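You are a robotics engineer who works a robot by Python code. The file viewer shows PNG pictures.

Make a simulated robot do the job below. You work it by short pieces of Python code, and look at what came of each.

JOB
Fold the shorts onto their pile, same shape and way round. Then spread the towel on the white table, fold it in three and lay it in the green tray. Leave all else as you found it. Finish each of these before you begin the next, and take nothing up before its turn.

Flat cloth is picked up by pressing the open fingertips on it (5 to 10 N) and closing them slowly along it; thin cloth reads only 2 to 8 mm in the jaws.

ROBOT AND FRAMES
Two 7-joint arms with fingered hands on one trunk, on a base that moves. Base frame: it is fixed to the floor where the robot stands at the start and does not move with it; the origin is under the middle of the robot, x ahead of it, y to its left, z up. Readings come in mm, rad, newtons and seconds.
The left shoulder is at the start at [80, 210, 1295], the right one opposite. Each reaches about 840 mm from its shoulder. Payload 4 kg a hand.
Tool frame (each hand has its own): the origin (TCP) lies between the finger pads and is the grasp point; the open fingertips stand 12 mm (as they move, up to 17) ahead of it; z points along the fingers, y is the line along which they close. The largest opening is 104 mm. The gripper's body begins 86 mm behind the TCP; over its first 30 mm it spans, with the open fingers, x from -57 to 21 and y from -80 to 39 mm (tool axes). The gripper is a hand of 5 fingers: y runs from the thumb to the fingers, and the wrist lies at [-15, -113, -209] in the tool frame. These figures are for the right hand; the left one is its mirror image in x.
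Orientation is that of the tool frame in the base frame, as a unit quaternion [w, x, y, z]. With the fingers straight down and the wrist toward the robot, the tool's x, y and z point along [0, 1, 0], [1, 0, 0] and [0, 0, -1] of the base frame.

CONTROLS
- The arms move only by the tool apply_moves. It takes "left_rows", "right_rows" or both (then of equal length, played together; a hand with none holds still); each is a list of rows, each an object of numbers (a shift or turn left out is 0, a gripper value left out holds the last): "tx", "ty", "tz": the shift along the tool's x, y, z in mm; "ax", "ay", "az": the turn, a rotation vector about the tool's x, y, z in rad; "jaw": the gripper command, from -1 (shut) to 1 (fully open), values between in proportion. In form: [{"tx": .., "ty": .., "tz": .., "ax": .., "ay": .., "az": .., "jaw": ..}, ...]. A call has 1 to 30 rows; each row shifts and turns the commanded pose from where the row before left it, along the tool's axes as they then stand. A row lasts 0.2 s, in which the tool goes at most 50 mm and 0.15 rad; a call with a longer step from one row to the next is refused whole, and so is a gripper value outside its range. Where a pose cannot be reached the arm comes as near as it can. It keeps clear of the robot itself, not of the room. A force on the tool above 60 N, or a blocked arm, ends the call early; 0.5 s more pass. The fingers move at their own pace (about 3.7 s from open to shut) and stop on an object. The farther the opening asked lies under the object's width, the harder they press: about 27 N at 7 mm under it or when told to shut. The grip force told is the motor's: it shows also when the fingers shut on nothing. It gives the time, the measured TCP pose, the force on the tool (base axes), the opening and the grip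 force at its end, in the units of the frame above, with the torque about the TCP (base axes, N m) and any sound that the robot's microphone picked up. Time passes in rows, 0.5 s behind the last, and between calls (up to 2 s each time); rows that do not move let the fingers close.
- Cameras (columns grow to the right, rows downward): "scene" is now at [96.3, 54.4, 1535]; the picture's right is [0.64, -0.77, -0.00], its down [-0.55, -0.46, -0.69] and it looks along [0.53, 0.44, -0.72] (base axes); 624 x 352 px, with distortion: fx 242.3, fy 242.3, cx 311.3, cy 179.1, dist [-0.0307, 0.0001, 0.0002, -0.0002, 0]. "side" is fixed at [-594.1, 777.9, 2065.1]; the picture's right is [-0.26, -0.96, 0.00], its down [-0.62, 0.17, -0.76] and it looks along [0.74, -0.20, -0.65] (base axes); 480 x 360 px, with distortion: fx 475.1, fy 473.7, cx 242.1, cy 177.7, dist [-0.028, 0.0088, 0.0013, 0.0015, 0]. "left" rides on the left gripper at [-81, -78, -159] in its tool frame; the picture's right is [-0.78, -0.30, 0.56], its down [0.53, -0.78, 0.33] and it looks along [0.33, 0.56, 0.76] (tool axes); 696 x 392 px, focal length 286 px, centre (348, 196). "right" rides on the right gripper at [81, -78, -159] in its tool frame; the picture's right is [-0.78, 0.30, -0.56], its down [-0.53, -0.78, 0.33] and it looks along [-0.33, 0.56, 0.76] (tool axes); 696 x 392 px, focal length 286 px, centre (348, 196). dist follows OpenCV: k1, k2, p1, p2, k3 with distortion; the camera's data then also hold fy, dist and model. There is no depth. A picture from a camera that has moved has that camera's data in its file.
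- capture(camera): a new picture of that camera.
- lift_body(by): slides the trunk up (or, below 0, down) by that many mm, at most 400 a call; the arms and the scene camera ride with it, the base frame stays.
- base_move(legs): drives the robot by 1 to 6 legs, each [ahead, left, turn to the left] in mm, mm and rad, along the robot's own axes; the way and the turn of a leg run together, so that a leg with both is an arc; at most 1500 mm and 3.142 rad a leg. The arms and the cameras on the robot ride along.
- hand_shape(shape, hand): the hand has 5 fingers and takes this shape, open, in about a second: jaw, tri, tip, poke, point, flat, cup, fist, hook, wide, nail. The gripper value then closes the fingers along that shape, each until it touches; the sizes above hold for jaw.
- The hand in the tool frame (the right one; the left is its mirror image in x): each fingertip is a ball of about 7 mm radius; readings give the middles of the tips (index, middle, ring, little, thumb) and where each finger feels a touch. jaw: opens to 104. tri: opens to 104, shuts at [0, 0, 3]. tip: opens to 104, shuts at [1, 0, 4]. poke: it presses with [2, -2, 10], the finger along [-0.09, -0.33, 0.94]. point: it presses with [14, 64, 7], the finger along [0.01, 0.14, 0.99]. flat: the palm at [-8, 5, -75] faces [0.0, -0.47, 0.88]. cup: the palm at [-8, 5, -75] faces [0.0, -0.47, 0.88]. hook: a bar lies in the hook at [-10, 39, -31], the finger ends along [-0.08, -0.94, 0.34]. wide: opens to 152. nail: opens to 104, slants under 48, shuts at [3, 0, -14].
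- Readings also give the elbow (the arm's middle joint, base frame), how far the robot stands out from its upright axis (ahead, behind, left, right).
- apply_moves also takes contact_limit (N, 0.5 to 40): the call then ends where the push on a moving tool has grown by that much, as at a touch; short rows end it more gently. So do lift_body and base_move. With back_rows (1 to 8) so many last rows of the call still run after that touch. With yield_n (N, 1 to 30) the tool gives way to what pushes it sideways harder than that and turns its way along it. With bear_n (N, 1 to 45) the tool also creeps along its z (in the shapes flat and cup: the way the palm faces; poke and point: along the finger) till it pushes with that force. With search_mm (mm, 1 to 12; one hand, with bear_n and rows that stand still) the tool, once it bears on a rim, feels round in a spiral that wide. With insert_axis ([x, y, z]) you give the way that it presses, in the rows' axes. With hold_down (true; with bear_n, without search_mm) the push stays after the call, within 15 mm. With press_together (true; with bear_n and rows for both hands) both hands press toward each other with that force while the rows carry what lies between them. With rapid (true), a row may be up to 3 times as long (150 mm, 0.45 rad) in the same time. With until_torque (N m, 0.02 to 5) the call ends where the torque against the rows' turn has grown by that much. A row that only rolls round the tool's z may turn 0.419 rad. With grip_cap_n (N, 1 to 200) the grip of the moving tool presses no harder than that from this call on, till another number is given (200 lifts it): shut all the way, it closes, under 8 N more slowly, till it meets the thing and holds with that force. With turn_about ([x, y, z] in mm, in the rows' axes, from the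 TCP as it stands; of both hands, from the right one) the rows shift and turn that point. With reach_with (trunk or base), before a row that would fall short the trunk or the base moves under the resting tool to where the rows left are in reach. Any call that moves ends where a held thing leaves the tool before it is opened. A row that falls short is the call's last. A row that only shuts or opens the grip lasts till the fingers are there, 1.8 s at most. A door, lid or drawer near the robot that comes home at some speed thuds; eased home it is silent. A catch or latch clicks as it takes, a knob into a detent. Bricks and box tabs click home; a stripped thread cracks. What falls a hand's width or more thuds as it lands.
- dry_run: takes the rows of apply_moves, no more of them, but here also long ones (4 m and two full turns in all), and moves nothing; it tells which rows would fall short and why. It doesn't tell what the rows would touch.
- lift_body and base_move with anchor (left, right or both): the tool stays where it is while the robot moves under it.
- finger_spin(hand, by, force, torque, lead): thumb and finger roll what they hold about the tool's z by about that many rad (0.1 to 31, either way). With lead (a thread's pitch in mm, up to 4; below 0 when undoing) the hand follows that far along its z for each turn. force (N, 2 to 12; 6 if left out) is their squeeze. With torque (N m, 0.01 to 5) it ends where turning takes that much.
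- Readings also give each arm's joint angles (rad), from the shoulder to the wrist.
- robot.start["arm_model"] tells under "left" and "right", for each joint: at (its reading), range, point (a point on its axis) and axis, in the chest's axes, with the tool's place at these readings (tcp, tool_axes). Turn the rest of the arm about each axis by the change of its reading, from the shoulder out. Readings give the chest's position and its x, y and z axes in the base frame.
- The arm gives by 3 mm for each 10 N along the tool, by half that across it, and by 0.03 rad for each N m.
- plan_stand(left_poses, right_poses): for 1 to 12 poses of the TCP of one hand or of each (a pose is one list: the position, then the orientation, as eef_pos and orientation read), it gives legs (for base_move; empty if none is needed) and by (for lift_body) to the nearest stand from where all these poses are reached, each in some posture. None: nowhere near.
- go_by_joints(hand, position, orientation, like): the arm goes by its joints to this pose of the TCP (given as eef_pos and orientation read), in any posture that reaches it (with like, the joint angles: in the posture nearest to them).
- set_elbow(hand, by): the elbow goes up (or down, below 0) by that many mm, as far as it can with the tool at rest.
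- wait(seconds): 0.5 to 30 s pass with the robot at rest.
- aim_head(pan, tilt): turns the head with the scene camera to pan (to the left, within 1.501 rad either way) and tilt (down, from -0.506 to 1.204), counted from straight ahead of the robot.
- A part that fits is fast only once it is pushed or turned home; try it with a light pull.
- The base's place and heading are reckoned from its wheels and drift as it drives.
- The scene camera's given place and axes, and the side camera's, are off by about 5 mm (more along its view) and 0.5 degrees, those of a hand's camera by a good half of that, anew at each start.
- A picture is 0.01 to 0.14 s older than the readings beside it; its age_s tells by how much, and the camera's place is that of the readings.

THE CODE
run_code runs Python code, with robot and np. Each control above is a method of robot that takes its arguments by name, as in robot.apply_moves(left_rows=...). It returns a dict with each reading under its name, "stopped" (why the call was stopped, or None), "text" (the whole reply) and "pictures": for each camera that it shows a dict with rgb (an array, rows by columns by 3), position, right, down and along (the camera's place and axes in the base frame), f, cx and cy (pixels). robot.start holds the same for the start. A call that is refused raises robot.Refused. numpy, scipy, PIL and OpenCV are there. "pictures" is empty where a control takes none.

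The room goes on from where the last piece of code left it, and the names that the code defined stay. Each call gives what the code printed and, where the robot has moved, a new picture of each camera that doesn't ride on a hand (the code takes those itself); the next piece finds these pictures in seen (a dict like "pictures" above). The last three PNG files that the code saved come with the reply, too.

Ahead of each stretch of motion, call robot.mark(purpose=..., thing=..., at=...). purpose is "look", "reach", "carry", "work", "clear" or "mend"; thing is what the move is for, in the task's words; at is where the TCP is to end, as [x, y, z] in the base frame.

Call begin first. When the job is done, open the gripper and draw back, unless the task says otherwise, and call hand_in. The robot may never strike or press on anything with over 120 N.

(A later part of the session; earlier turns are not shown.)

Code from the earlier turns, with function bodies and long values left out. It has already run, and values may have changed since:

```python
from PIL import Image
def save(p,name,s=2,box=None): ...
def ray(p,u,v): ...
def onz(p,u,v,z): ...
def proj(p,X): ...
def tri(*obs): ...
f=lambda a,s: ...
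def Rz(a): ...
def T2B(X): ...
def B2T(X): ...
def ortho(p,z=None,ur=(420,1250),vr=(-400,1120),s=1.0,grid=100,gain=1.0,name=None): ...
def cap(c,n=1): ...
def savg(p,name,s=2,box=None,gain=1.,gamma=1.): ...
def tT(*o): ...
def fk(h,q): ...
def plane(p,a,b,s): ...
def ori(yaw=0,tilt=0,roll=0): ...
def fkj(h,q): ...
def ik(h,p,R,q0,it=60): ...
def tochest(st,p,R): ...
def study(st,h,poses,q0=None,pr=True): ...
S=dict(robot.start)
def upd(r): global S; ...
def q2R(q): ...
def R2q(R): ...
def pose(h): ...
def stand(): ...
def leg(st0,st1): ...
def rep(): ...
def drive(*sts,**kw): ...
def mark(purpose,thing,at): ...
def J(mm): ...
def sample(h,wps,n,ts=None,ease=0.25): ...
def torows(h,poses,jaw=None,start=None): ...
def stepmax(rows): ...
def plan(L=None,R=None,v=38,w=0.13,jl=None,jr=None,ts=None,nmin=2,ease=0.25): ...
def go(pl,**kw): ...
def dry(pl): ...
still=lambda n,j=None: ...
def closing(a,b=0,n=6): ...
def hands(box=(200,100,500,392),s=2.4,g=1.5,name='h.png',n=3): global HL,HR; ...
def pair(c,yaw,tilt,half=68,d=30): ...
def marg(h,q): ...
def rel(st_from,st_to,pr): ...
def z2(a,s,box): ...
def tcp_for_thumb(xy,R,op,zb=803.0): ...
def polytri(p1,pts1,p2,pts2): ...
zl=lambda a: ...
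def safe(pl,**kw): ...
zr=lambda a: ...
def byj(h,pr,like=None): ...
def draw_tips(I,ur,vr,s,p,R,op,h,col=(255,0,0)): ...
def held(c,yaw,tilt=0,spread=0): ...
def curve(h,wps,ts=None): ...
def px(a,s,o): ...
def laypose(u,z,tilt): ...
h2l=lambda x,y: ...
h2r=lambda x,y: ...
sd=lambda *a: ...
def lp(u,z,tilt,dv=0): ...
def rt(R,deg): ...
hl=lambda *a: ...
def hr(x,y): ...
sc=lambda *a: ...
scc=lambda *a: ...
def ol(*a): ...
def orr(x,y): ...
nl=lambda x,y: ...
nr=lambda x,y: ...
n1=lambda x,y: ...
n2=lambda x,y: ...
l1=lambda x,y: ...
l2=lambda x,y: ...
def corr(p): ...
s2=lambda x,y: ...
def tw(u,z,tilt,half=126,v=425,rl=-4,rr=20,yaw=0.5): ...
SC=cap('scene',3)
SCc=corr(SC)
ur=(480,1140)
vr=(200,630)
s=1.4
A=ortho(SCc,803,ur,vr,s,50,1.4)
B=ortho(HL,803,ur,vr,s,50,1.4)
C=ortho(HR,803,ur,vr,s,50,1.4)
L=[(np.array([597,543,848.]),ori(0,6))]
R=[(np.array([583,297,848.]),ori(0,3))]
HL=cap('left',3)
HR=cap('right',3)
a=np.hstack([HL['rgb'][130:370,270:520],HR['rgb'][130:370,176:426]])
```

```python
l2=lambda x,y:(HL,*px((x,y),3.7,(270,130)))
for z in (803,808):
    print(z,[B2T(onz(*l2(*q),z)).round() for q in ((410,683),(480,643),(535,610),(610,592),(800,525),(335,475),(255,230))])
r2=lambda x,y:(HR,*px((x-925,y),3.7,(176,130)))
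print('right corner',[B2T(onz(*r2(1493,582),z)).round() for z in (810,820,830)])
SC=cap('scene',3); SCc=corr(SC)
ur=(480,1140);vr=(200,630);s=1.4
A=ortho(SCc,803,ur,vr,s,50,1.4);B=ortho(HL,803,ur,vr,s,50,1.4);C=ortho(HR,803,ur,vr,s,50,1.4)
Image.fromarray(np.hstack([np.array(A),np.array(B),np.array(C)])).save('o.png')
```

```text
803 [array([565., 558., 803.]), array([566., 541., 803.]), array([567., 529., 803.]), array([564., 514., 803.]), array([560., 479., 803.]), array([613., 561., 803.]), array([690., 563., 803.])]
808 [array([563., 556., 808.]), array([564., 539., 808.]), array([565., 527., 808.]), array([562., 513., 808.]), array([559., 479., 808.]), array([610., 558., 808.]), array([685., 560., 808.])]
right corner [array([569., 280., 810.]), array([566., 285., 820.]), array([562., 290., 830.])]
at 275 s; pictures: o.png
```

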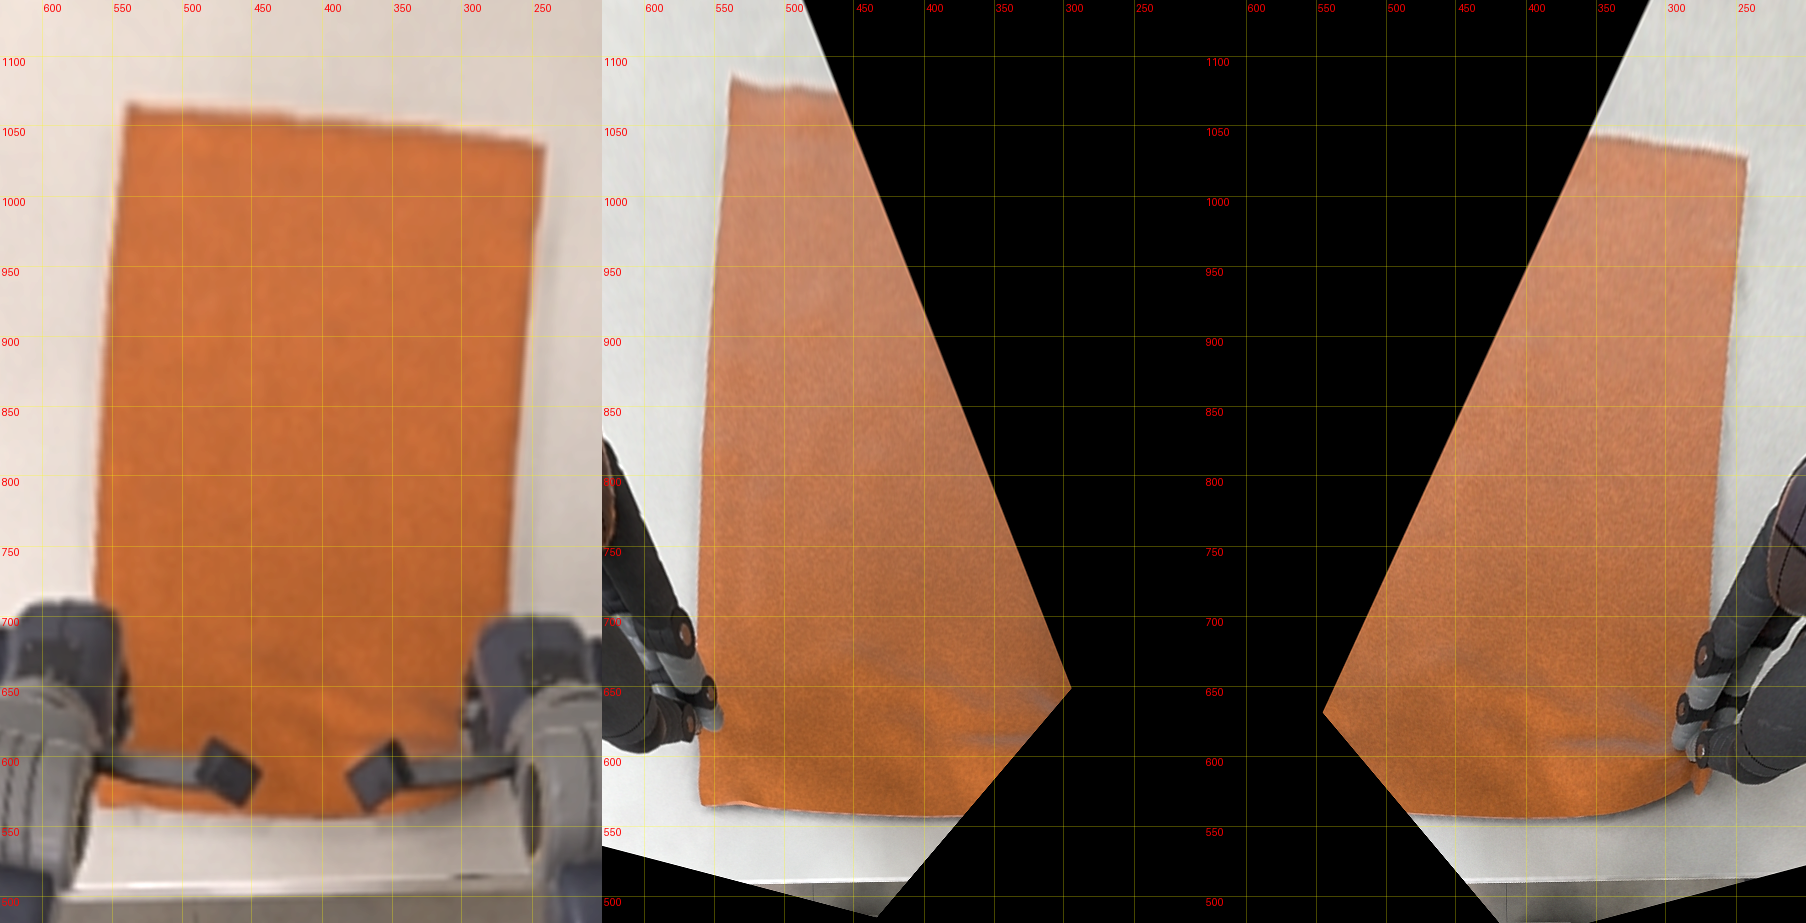

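```python
mark('mend','towel',(580,530,814))
L=[(np.array([584,532,840.]),ori(-2,6)),(np.array([579,530,819.]),ori(-2,6))]
r=safe(plan(L=L,v=6,w=0.05,nmin=8,jl=lambda n:[40]*n)); rep()
r=upd(robot.apply_moves(left_rows=still(4)+closing(40,0,3),bear_n=6)); rep()
HL=cap('left',3);HR=cap('right',3)
a=np.hstack([HL['rgb'][130:370,270:520],HR['rgb'][130:370,176:426]]); savg({'rgb':a},'h.png',3.7,None,1.5)
print(S['left_fingertips'],S['right_fingertips'])
```

```text
t 277.3 stopped None stand [1.704e+02 4.269e+02 1.000e+00 1.295e+03]
left [579.  530.4 819.3] z [ 0.1  -0.01 -0.99] y [ 0.99 -0.03  0.1 ] F [-2.1 -0.4  1. ] open 41.2 grip 0.0 elb [ 146.  591. 1016.] q [ 0.55 -0.33 -0.72  1.75 -0.33 -0.76  0.18]
right [583.2 297.2 846.8] z [ 0.05  0.   -1.  ] y [1.   0.   0.05] F [-0.1 -0.4 -0.6] open 0.0 grip 26.8 elb [ 161.  263. 1012.] q [ 0.57 -0.29 -0.67  1.86 -0.24 -0.94  0.09]
t 280.4 stopped None stand [1.704e+02 4.269e+02 1.000e+00 1.295e+03]
left [580.7 529.7 812.4] z [ 0.11 -0.01 -0.99] y [ 0.99 -0.03  0.11] F [-1.1 -0.1  6.5] open 5.9 grip 26.9 elb [ 147.  592. 1016.] q [ 0.55 -0.33 -0.72  1.73 -0.34 -0.73  0.18]
right [582.9 297.1 846.8] z [ 0.05  0.   -1.  ] y [1.   0.   0.05] F [ 0.  -0.3 -0.5] open 0.0 grip 27.0 elb [ 161.  263. 1012.] q [ 0.57 -0.29 -0.67  1.86 -0.24 -0.94  0.09]
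[[-9.1, 6.3, 2.2], [10.4, 8.1, 3.5], [28.1, 5.6, 0.2], [42.8, 7.2, -12.2], [-2.2, 3.8, -2.8]] [[8.3, 8.0, 4.8], [-11.4, 8.0, 3.3], [-28.0, -0.2, 1.8], [-42.2, 2.3, -11.4], [-0.3, 0.0, -0.5]]
at 280 s; pictures: scene, side, h.png
```

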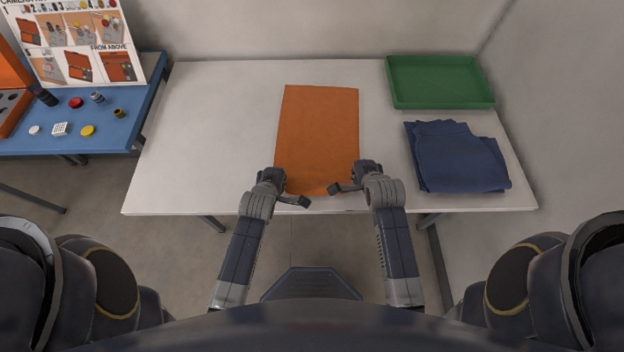

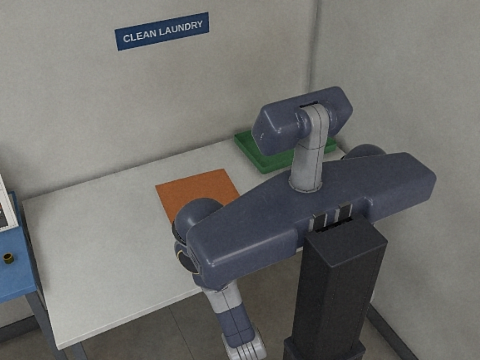

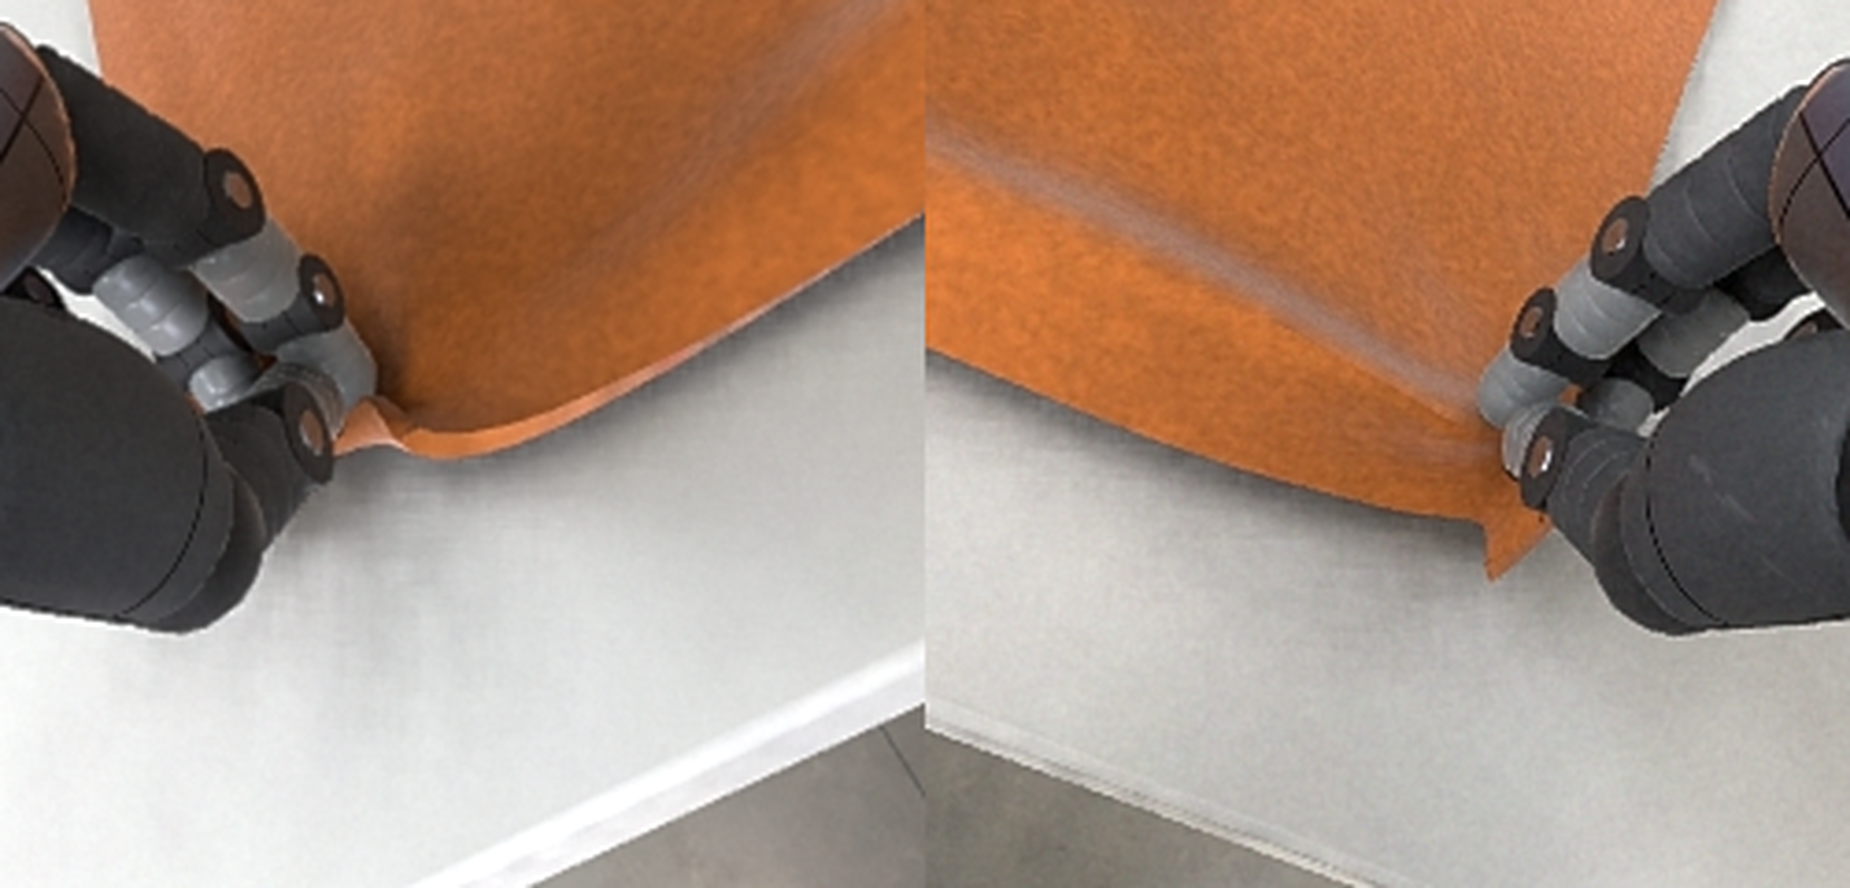

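```python
mark('work','towel',(860,410,825))
L=[(np.array([585,529,847.]),ori(-2,6))]
r=safe(plan(L=L,v=9,w=0.05)); rep()
HL=cap('left',3);HR=cap('right',3)
a=np.hstack([HL['rgb'][130:370,270:520],HR['rgb'][130:370,176:426]]); savg({'rgb':a},'h.png',3.7,None,1.5)
print(S['left_fingertips'],S['right_fingertips'])
```

```text
t 281.9 stopped None stand [1.704e+02 4.269e+02 1.000e+00 1.295e+03]
left [584.5 529.4 843.3] z [ 0.09 -0.01 -1.  ] y [ 1.   -0.04  0.09] F [-1.7  0.1 -2.9] open 0.0 grip 26.7 elb [ 156.  599. 1011.] q [ 0.54 -0.28 -0.76  1.82 -0.31 -0.87  0.18]
right [583.3 297.2 846.8] z [ 0.05  0.   -1.  ] y [1.   0.   0.05] F [ 0.1 -0.4 -0.5] open 0.0 grip 27.0 elb [ 161.  263. 1012.] q [ 0.57 -0.29 -0.67  1.86 -0.24 -0.94  0.09]
[[-7.0, 5.4, 3.7], [12.1, 4.4, 3.9], [28.1, 0.0, 0.1], [43.2, 1.8, -12.0], [0.7, 4.9, -1.8]] [[8.3, 8.0, 4.8], [-11.4, 8.0, 3.3], [-28.0, -0.2, 1.8], [-42.2, 2.3, -11.4], [-0.3, 0.0, -0.5]]
at 282 s; pictures: scene, side, h.png
```

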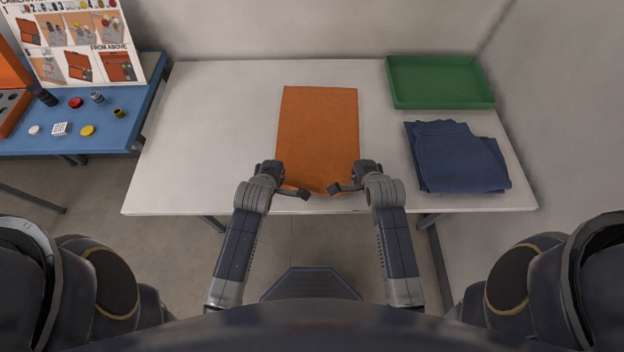

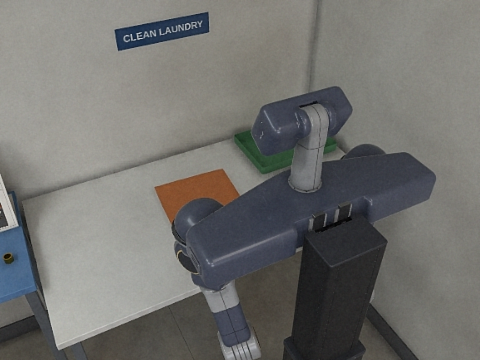

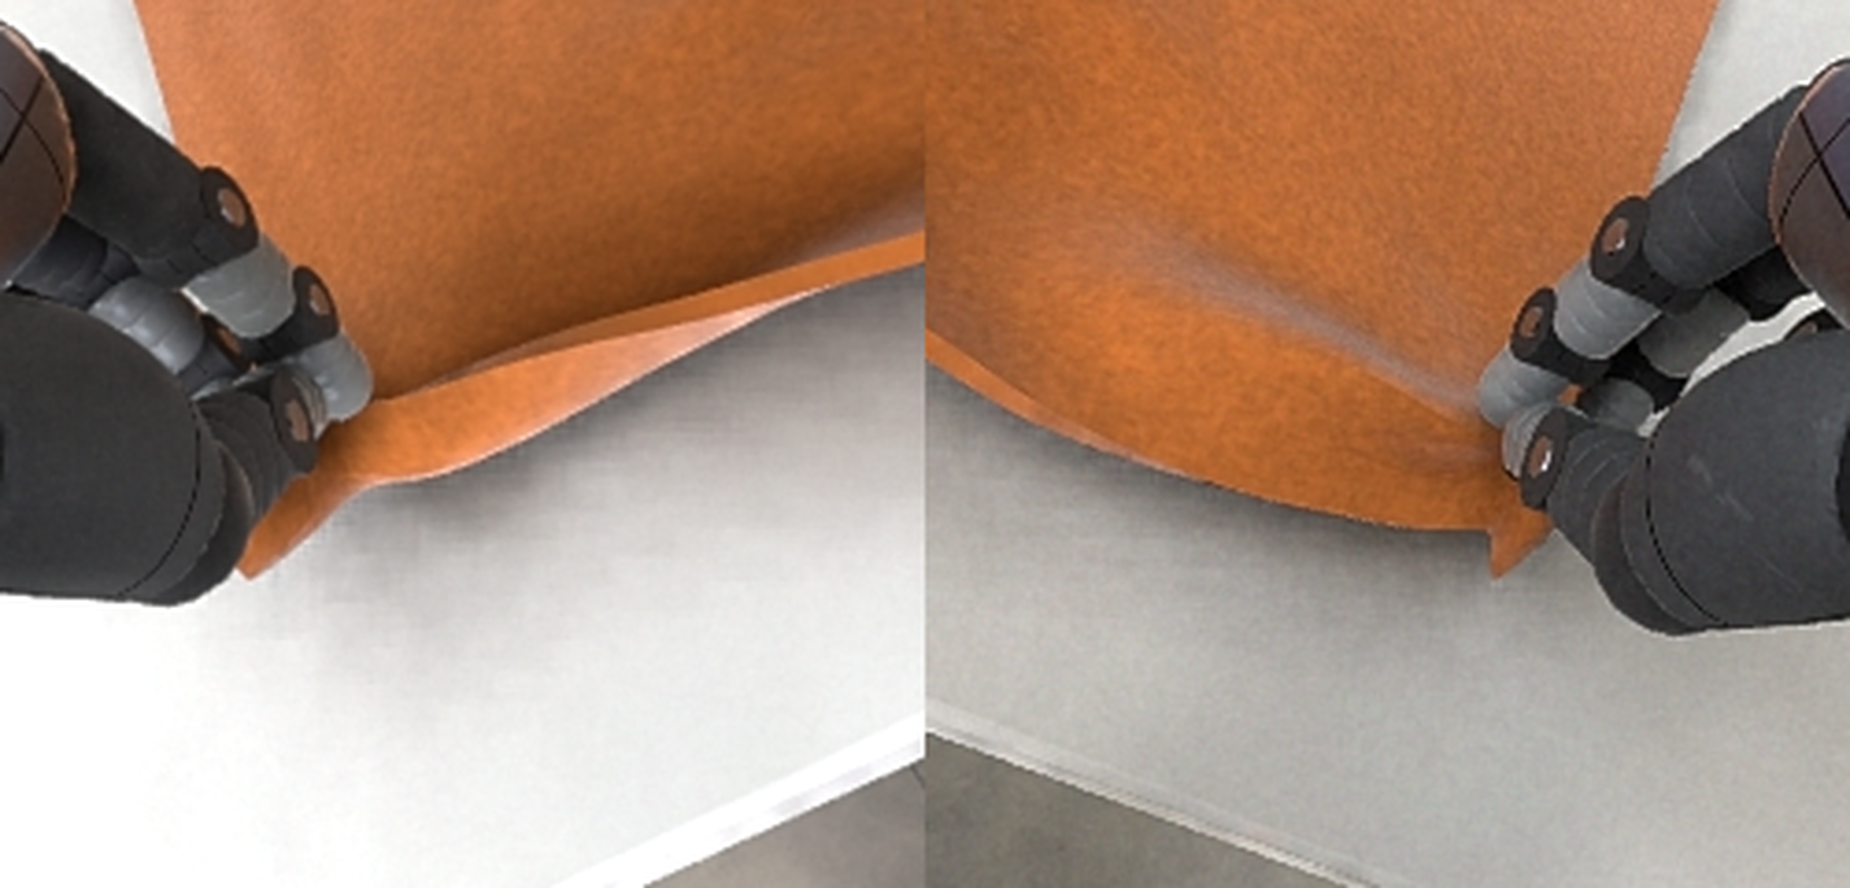

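```python
def towel_mask(p,z,ur,vr,s=1.0):
    a=np.array(ortho(p,z,ur,vr,s,0,1.0)).astype(float)
    return ((a[...,0]-a[...,2])>0.38*a[...,0])&(a[...,0]>60)
SC=cap('scene',3); SCc=corr(SC)
m=towel_mask(SCc,803,(480,1140),(200,630))
for u in (700,780,860,940,1020):
    i=np.where(m[1140-u])[0]; print(u,630-i.min(),630-i.max())
for v in (530,460,400,330,270):
    i=np.where(m[:,630-v])[0]; print('v',v,1140-i.min())
F=(385,412,-2); cur=stand()
eL=(np.array([838,524,885.]),ori(-3,0)); eR=(np.array([803,288,872.]),ori(-3,-2))
print(rel(cur,F,eL)[0].round(),rel(cur,F,eR)[0].round())
```

```text
700 558 269
780 559 263
860 558 258
940 556 254
1020 552 251
v 530 1048
v 460 1049
v 400 1046
v 330 1044
v 270 1040
[617. 562. 885.] [594. 325. 872.]
at 282 s; pictures: none, as the robot has not moved
```

```python
F=(385,424,0.5); cur=stand()
eL=(np.array([836,525,880.]),ori(-2,0)); eR=(np.array([803,288,868.]),ori(-2,-2))
r=safe(plan(L=[rel(cur,F,eL)],R=[rel(cur,F,eR)],v=14,w=0.06))
if r and not r['stopped']:
    r=drive(F)
rep()
hands(box=(0,0,696,392),s=1.3,g=1.2)
SC=cap('scene',3); SCc=corr(SC)
savg(SC,'sc.png',4,(190,80,440,280),1.4)
```

```text
t 285.7 stopped None stand [3.861e+02 4.206e+02 1.000e-01 1.295e+03]
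left [837.1 523.2 880.6] z [ 0.01 -0.   -1.  ] y [ 1.   -0.03  0.01] F [-1.2  0.1 -1. ] open 0.0 grip 26.9 elb [456. 647. 995.] q [ 0.53  0.04 -0.9   1.8  -0.19 -1.21  0.35]
right [804.5 287.1 868. ] z [-0.03 -0.   -1.  ] y [ 1.   -0.03 -0.03] F [ 1.1 -0.7 -0.2] open 0.0 grip 26.8 elb [ 409.  236. 1001.] q [ 0.58 -0.16 -0.75  1.89 -0.22 -1.17  0.19]
at 286 s; pictures: scene, side, h.png, sc.png
```

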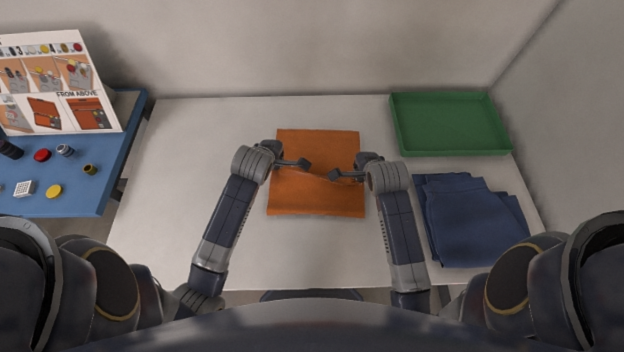

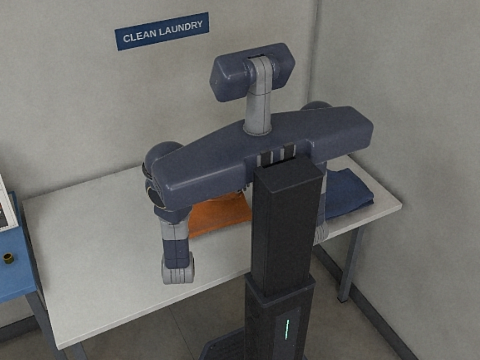

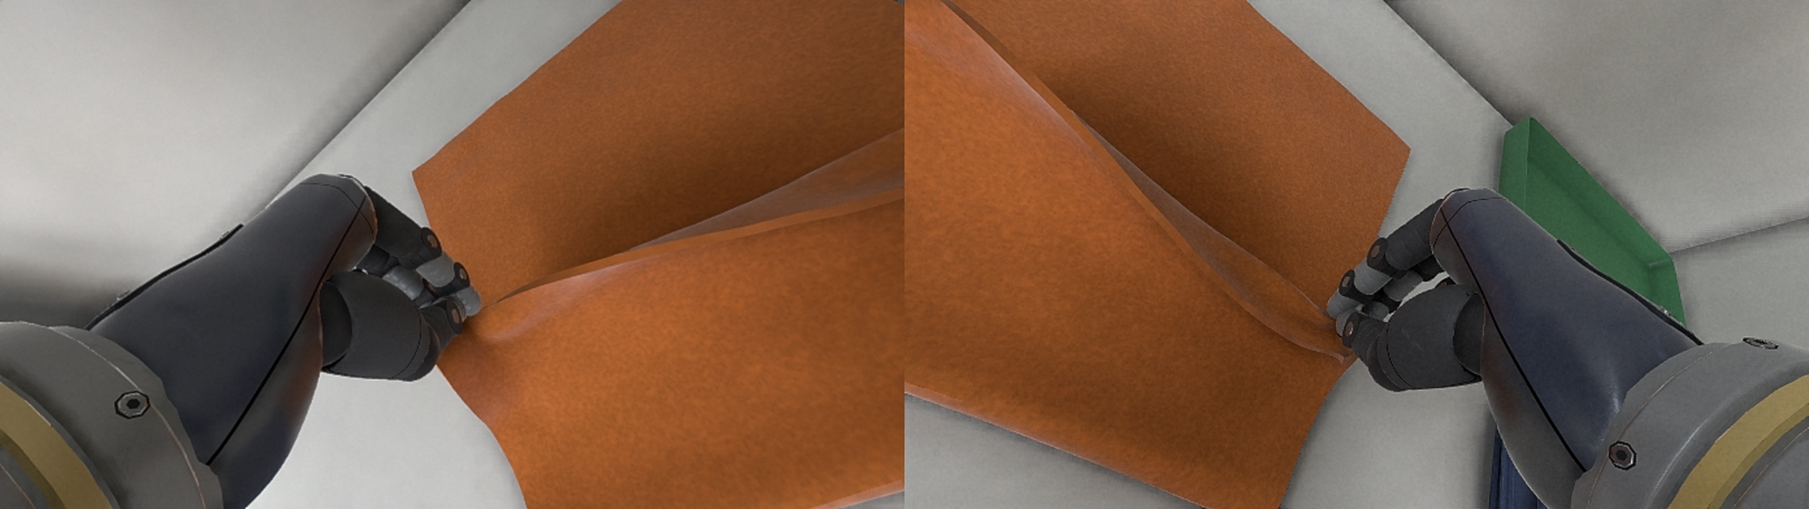

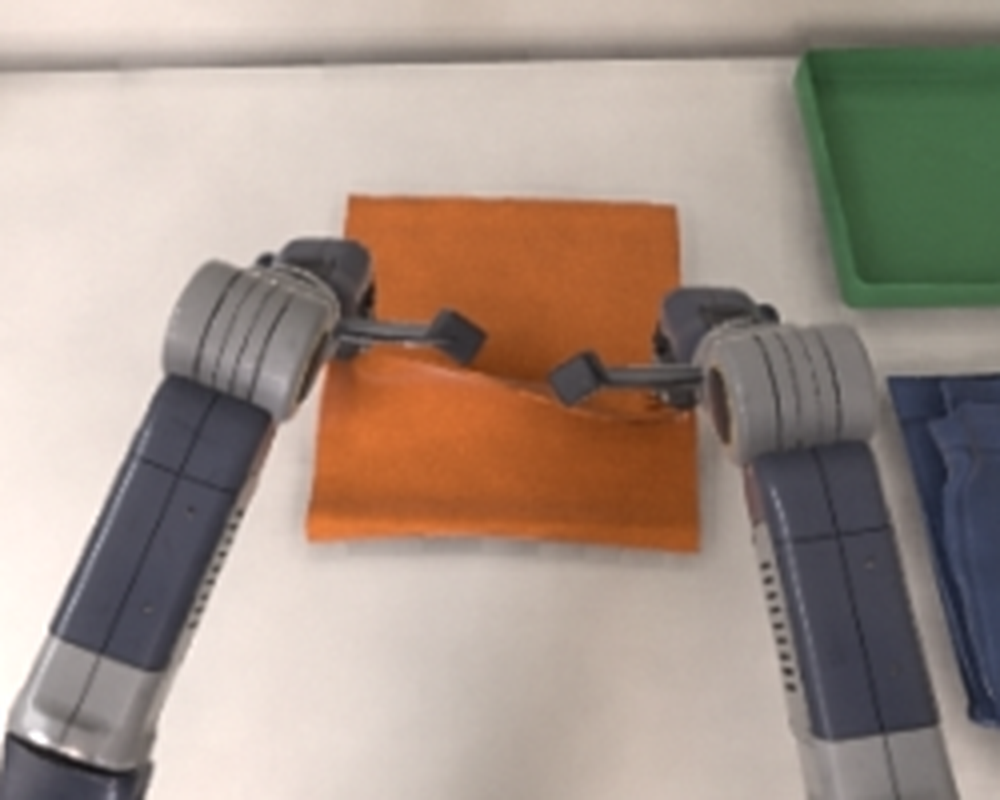

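```python
ur=(650,1100);vr=(200,620);s=1.45
A=ortho(SCc,808,ur,vr,s,50,1.4);B=ortho(HL,804,ur,vr,s,50,1.4);C=ortho(HR,804,ur,vr,s,50,1.4)
Image.fromarray(np.hstack([np.array(A),np.array(B),np.array(C)])).save('o.png')
savg(HR,'hr.png',3.2,(0,0,420,392),1.6,)
savg(HL,'hl.png',3.2,(276,0,696,392),1.6)
```

```text
at 286 s; pictures: o.png, hr.png, hl.png
```

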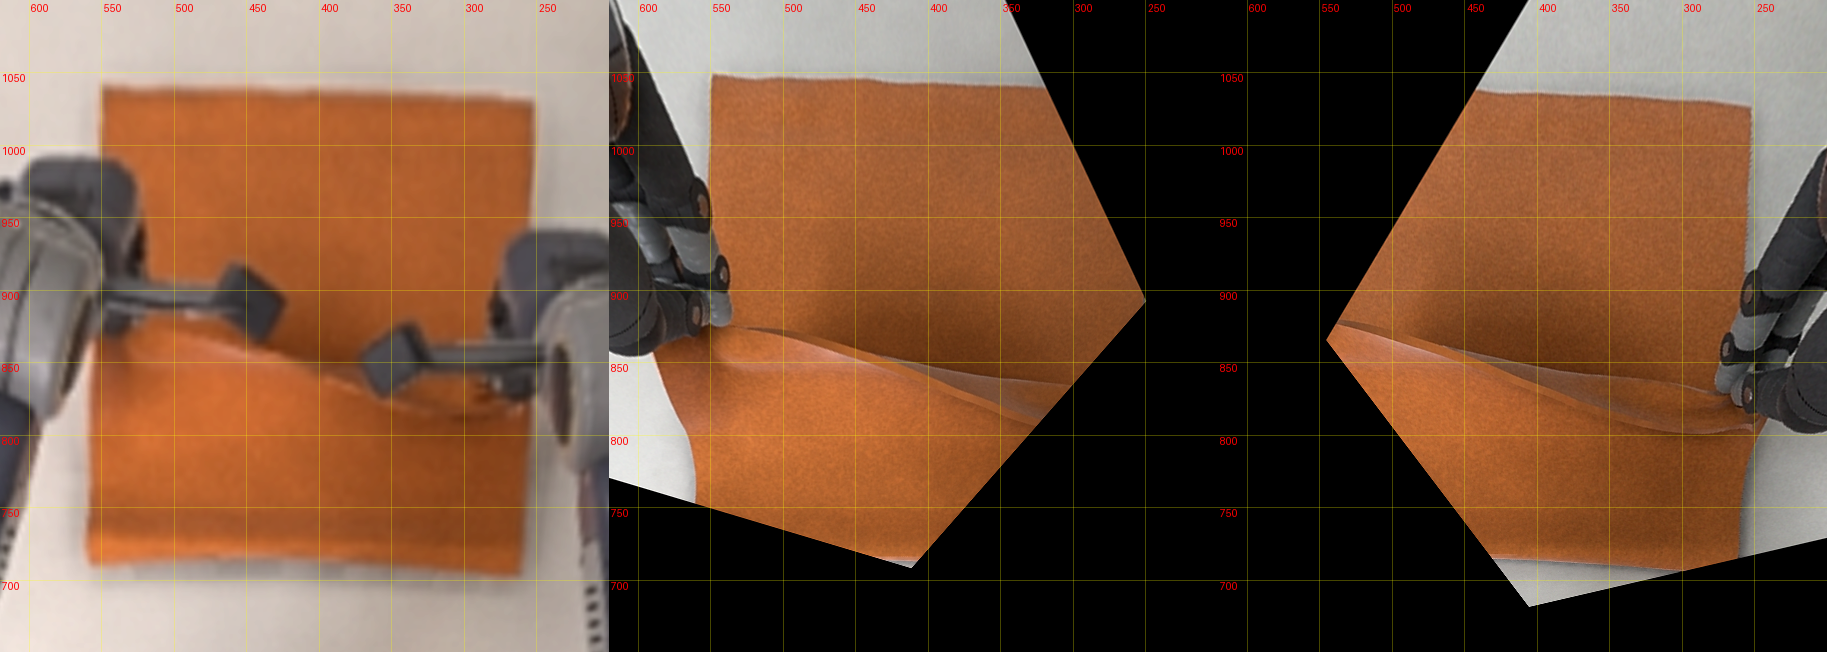

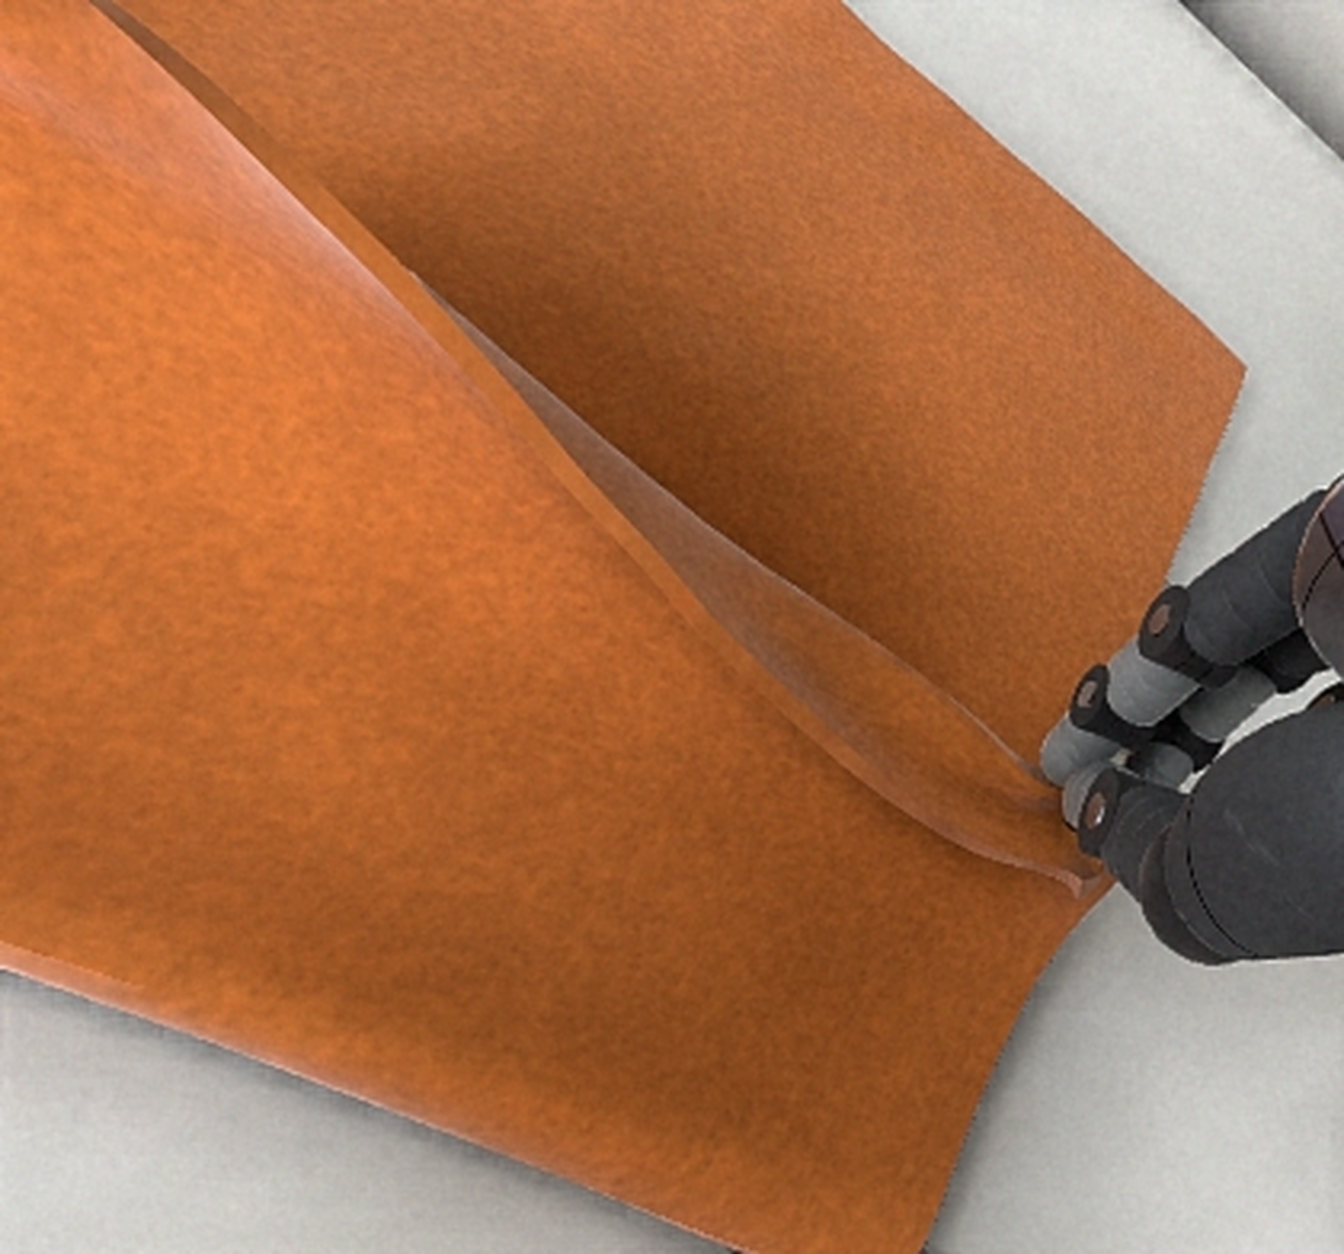

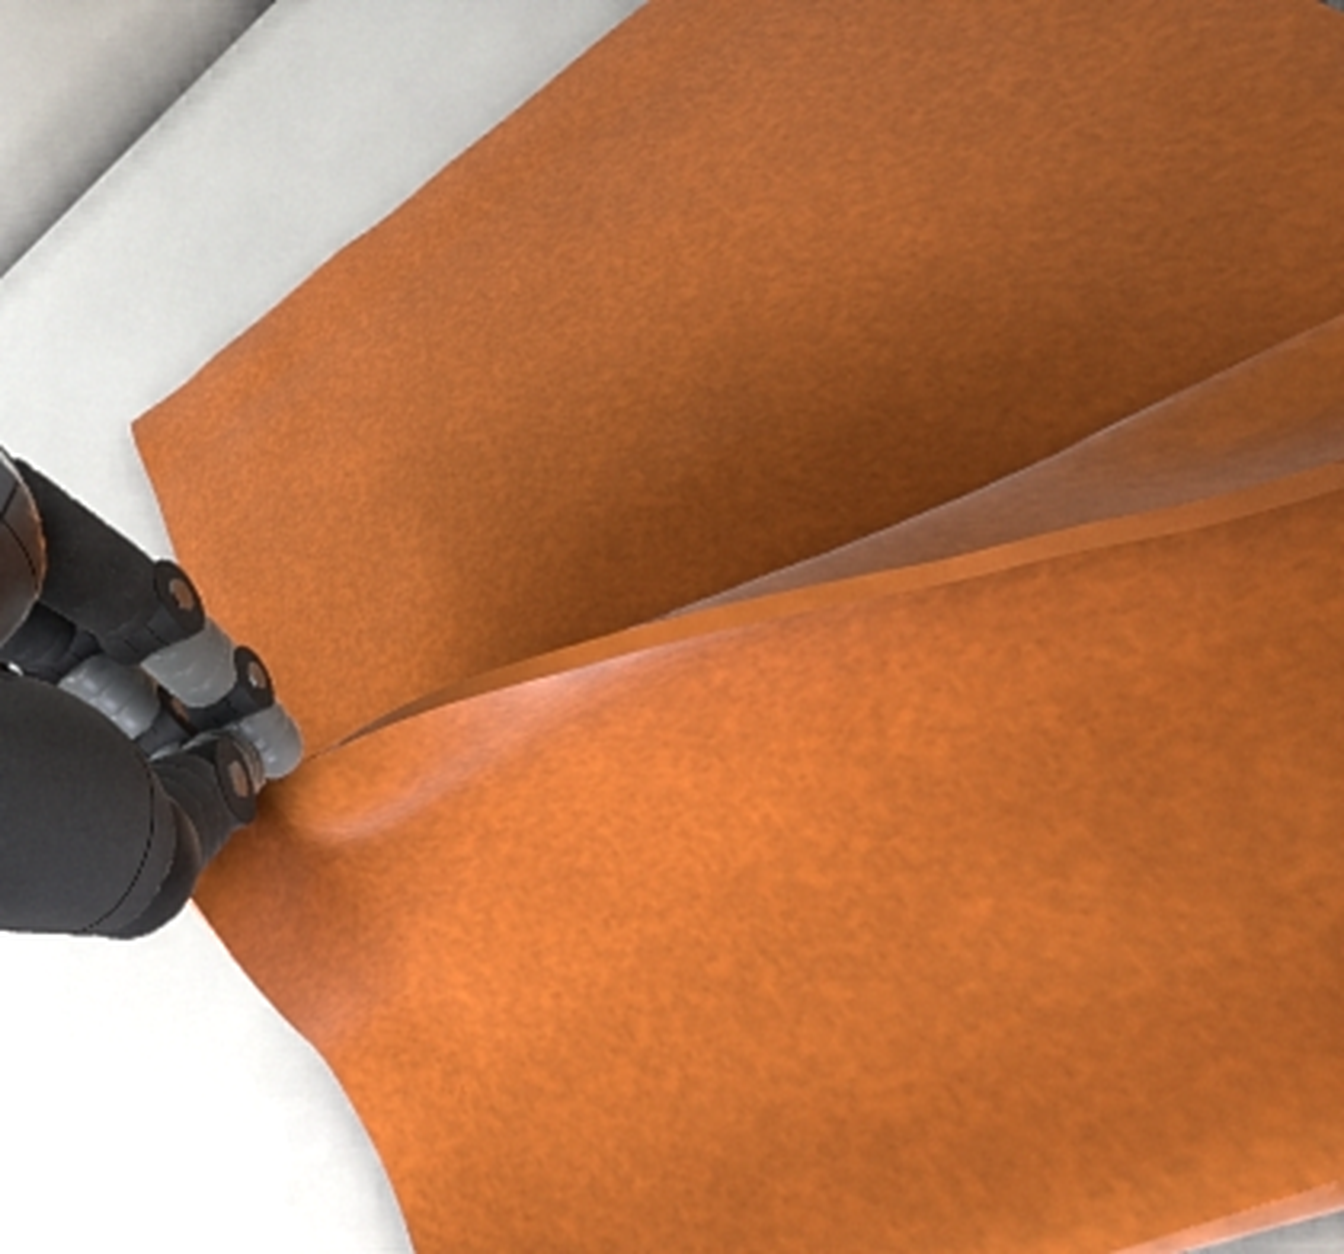

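```python
L=[(np.array([852,524,855.]),ori(-2,-4)),(np.array([861,523,828.]),ori(-2,-8))]
R=[(np.array([818,286,850.]),ori(-2,-6)),(np.array([827,285,830.]),ori(-2,-12))]
r=safe(plan(L=L,R=R,v=12,w=0.06)); rep()
mark('clear','towel',(850,285,880))
R=[(np.array([828,285,833.]),ori(-2,-12)),(np.array([835,283,850.]),ori(-2,-8)),(np.array([850,281,880.]),ori(-2,-4))]
r=safe(plan(R=R,v=10,w=0.06,nmin=9,ts=[.45,.7,1],jr=lambda n:[40]*n)); rep()
hands(box=(0,0,696,392),s=1.3,g=1.2)
```

```text
t 287.5 stopped None stand [3.860e+02 4.206e+02 1.000e-01 1.295e+03]
left [861.4 523.4 828.5] z [-0.14  0.   -0.99] y [ 0.99 -0.03 -0.14] F [-1.4 -1.3  1.5] open 0.0 grip 26.8 elb [ 512.  674. 1001.] q [ 0.44  0.24 -0.89  1.53 -0.02 -1.22  0.45]
right [827.1 285.3 830.6] z [-0.21  0.01 -0.98] y [ 0.98 -0.03 -0.21] F [ 1.3 -1.  -0.7] open 0.0 grip 27.3 elb [474. 193. 995.] q [ 0.54  0.1  -0.8   1.65 -0.06 -1.3   0.31]
t 291.4 stopped None stand [3.860e+02 4.206e+02 1.000e-01 1.295e+03]
left [861.3 523.1 828.1] z [-0.14  0.   -0.99] y [ 0.99 -0.03 -0.14] F [-2.  -1.4  0.5] open 0.0 grip 27.1 elb [ 511.  675. 1001.] q [ 0.44  0.24 -0.9   1.53 -0.02 -1.21  0.45]
right [849.6 280.8 879.6] z [-0.07  0.   -1.  ] y [ 1.   -0.03 -0.07] F [ 1.4  1.  -0.4] open 40.6 grip 0.0 elb [475. 193. 995.] q [ 0.54  0.1  -0.78  1.78 -0.09 -1.29  0.3 ]
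at 291 s; pictures: scene, side, h.png
```

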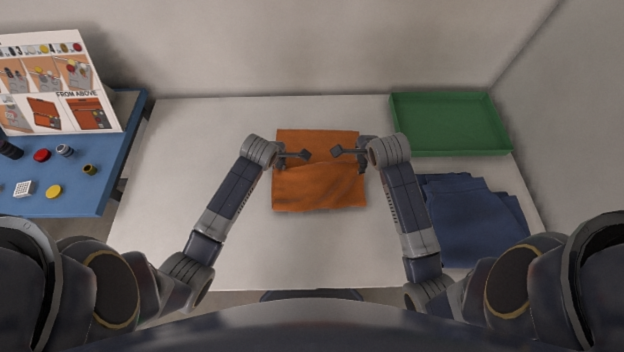

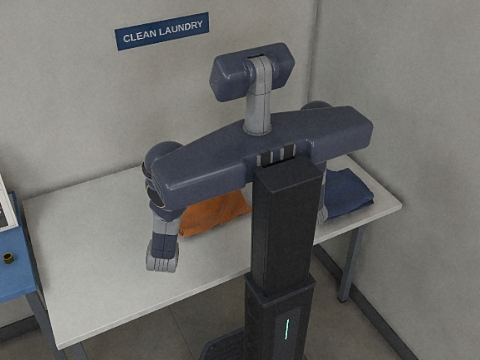

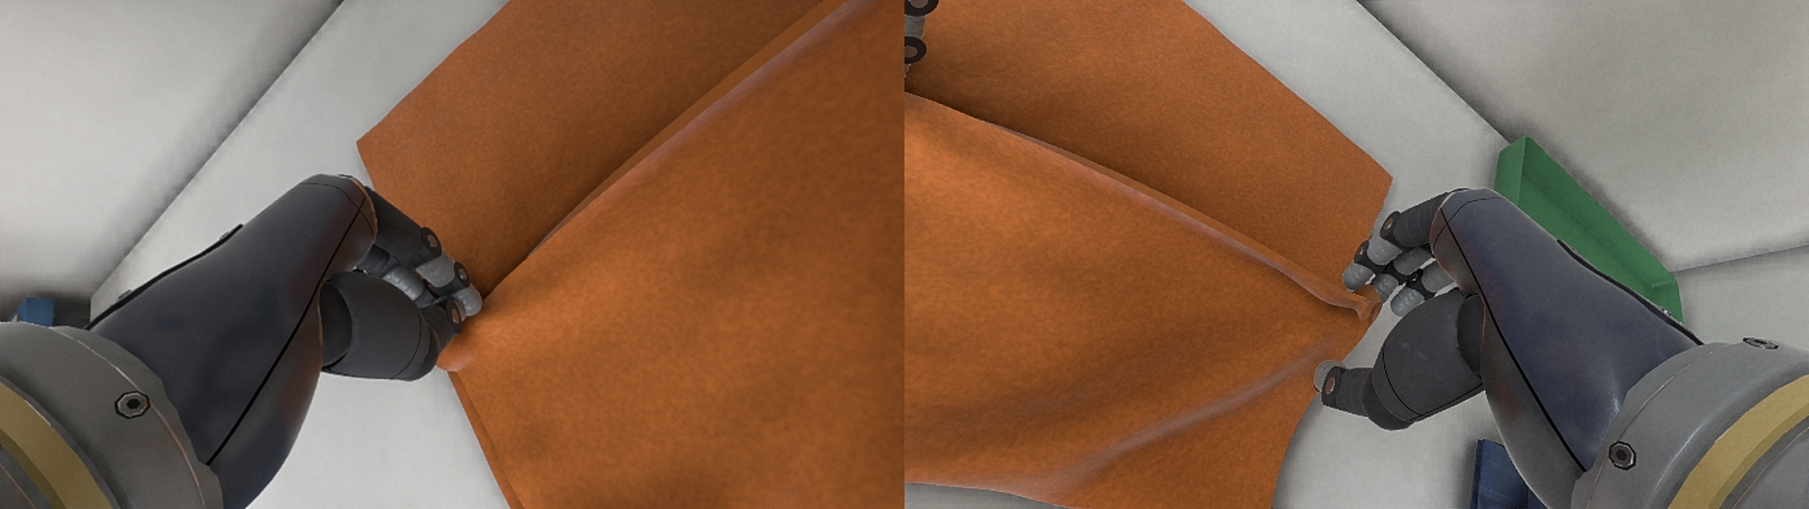

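```python
HR=cap('right',8);HL=cap('left',4)
savg(HR,'hr.png',9,(290,160,430,290),1.7)
savg(HL,'hl.png',2.2,None,1.5)
SC=cap('scene',4); SCc=corr(SC); SD=cap('side',4)
savg(SC,'sc.png',8,(255,115,395,225),1.5)
print(S['right_fingertips'],S['right_touch'])
```

```text
[[5.5, 27.0, 3.2], [-10.9, 27.9, 3.3], [-26.9, 27.7, -0.2], [-42.7, 30.4, -12.1], [0.2, -27.6, 3.2]] [None, None, None, None, [3.8, -52.0, 11.1]]
at 291 s; pictures: hr.png, hl.png, sc.png
```

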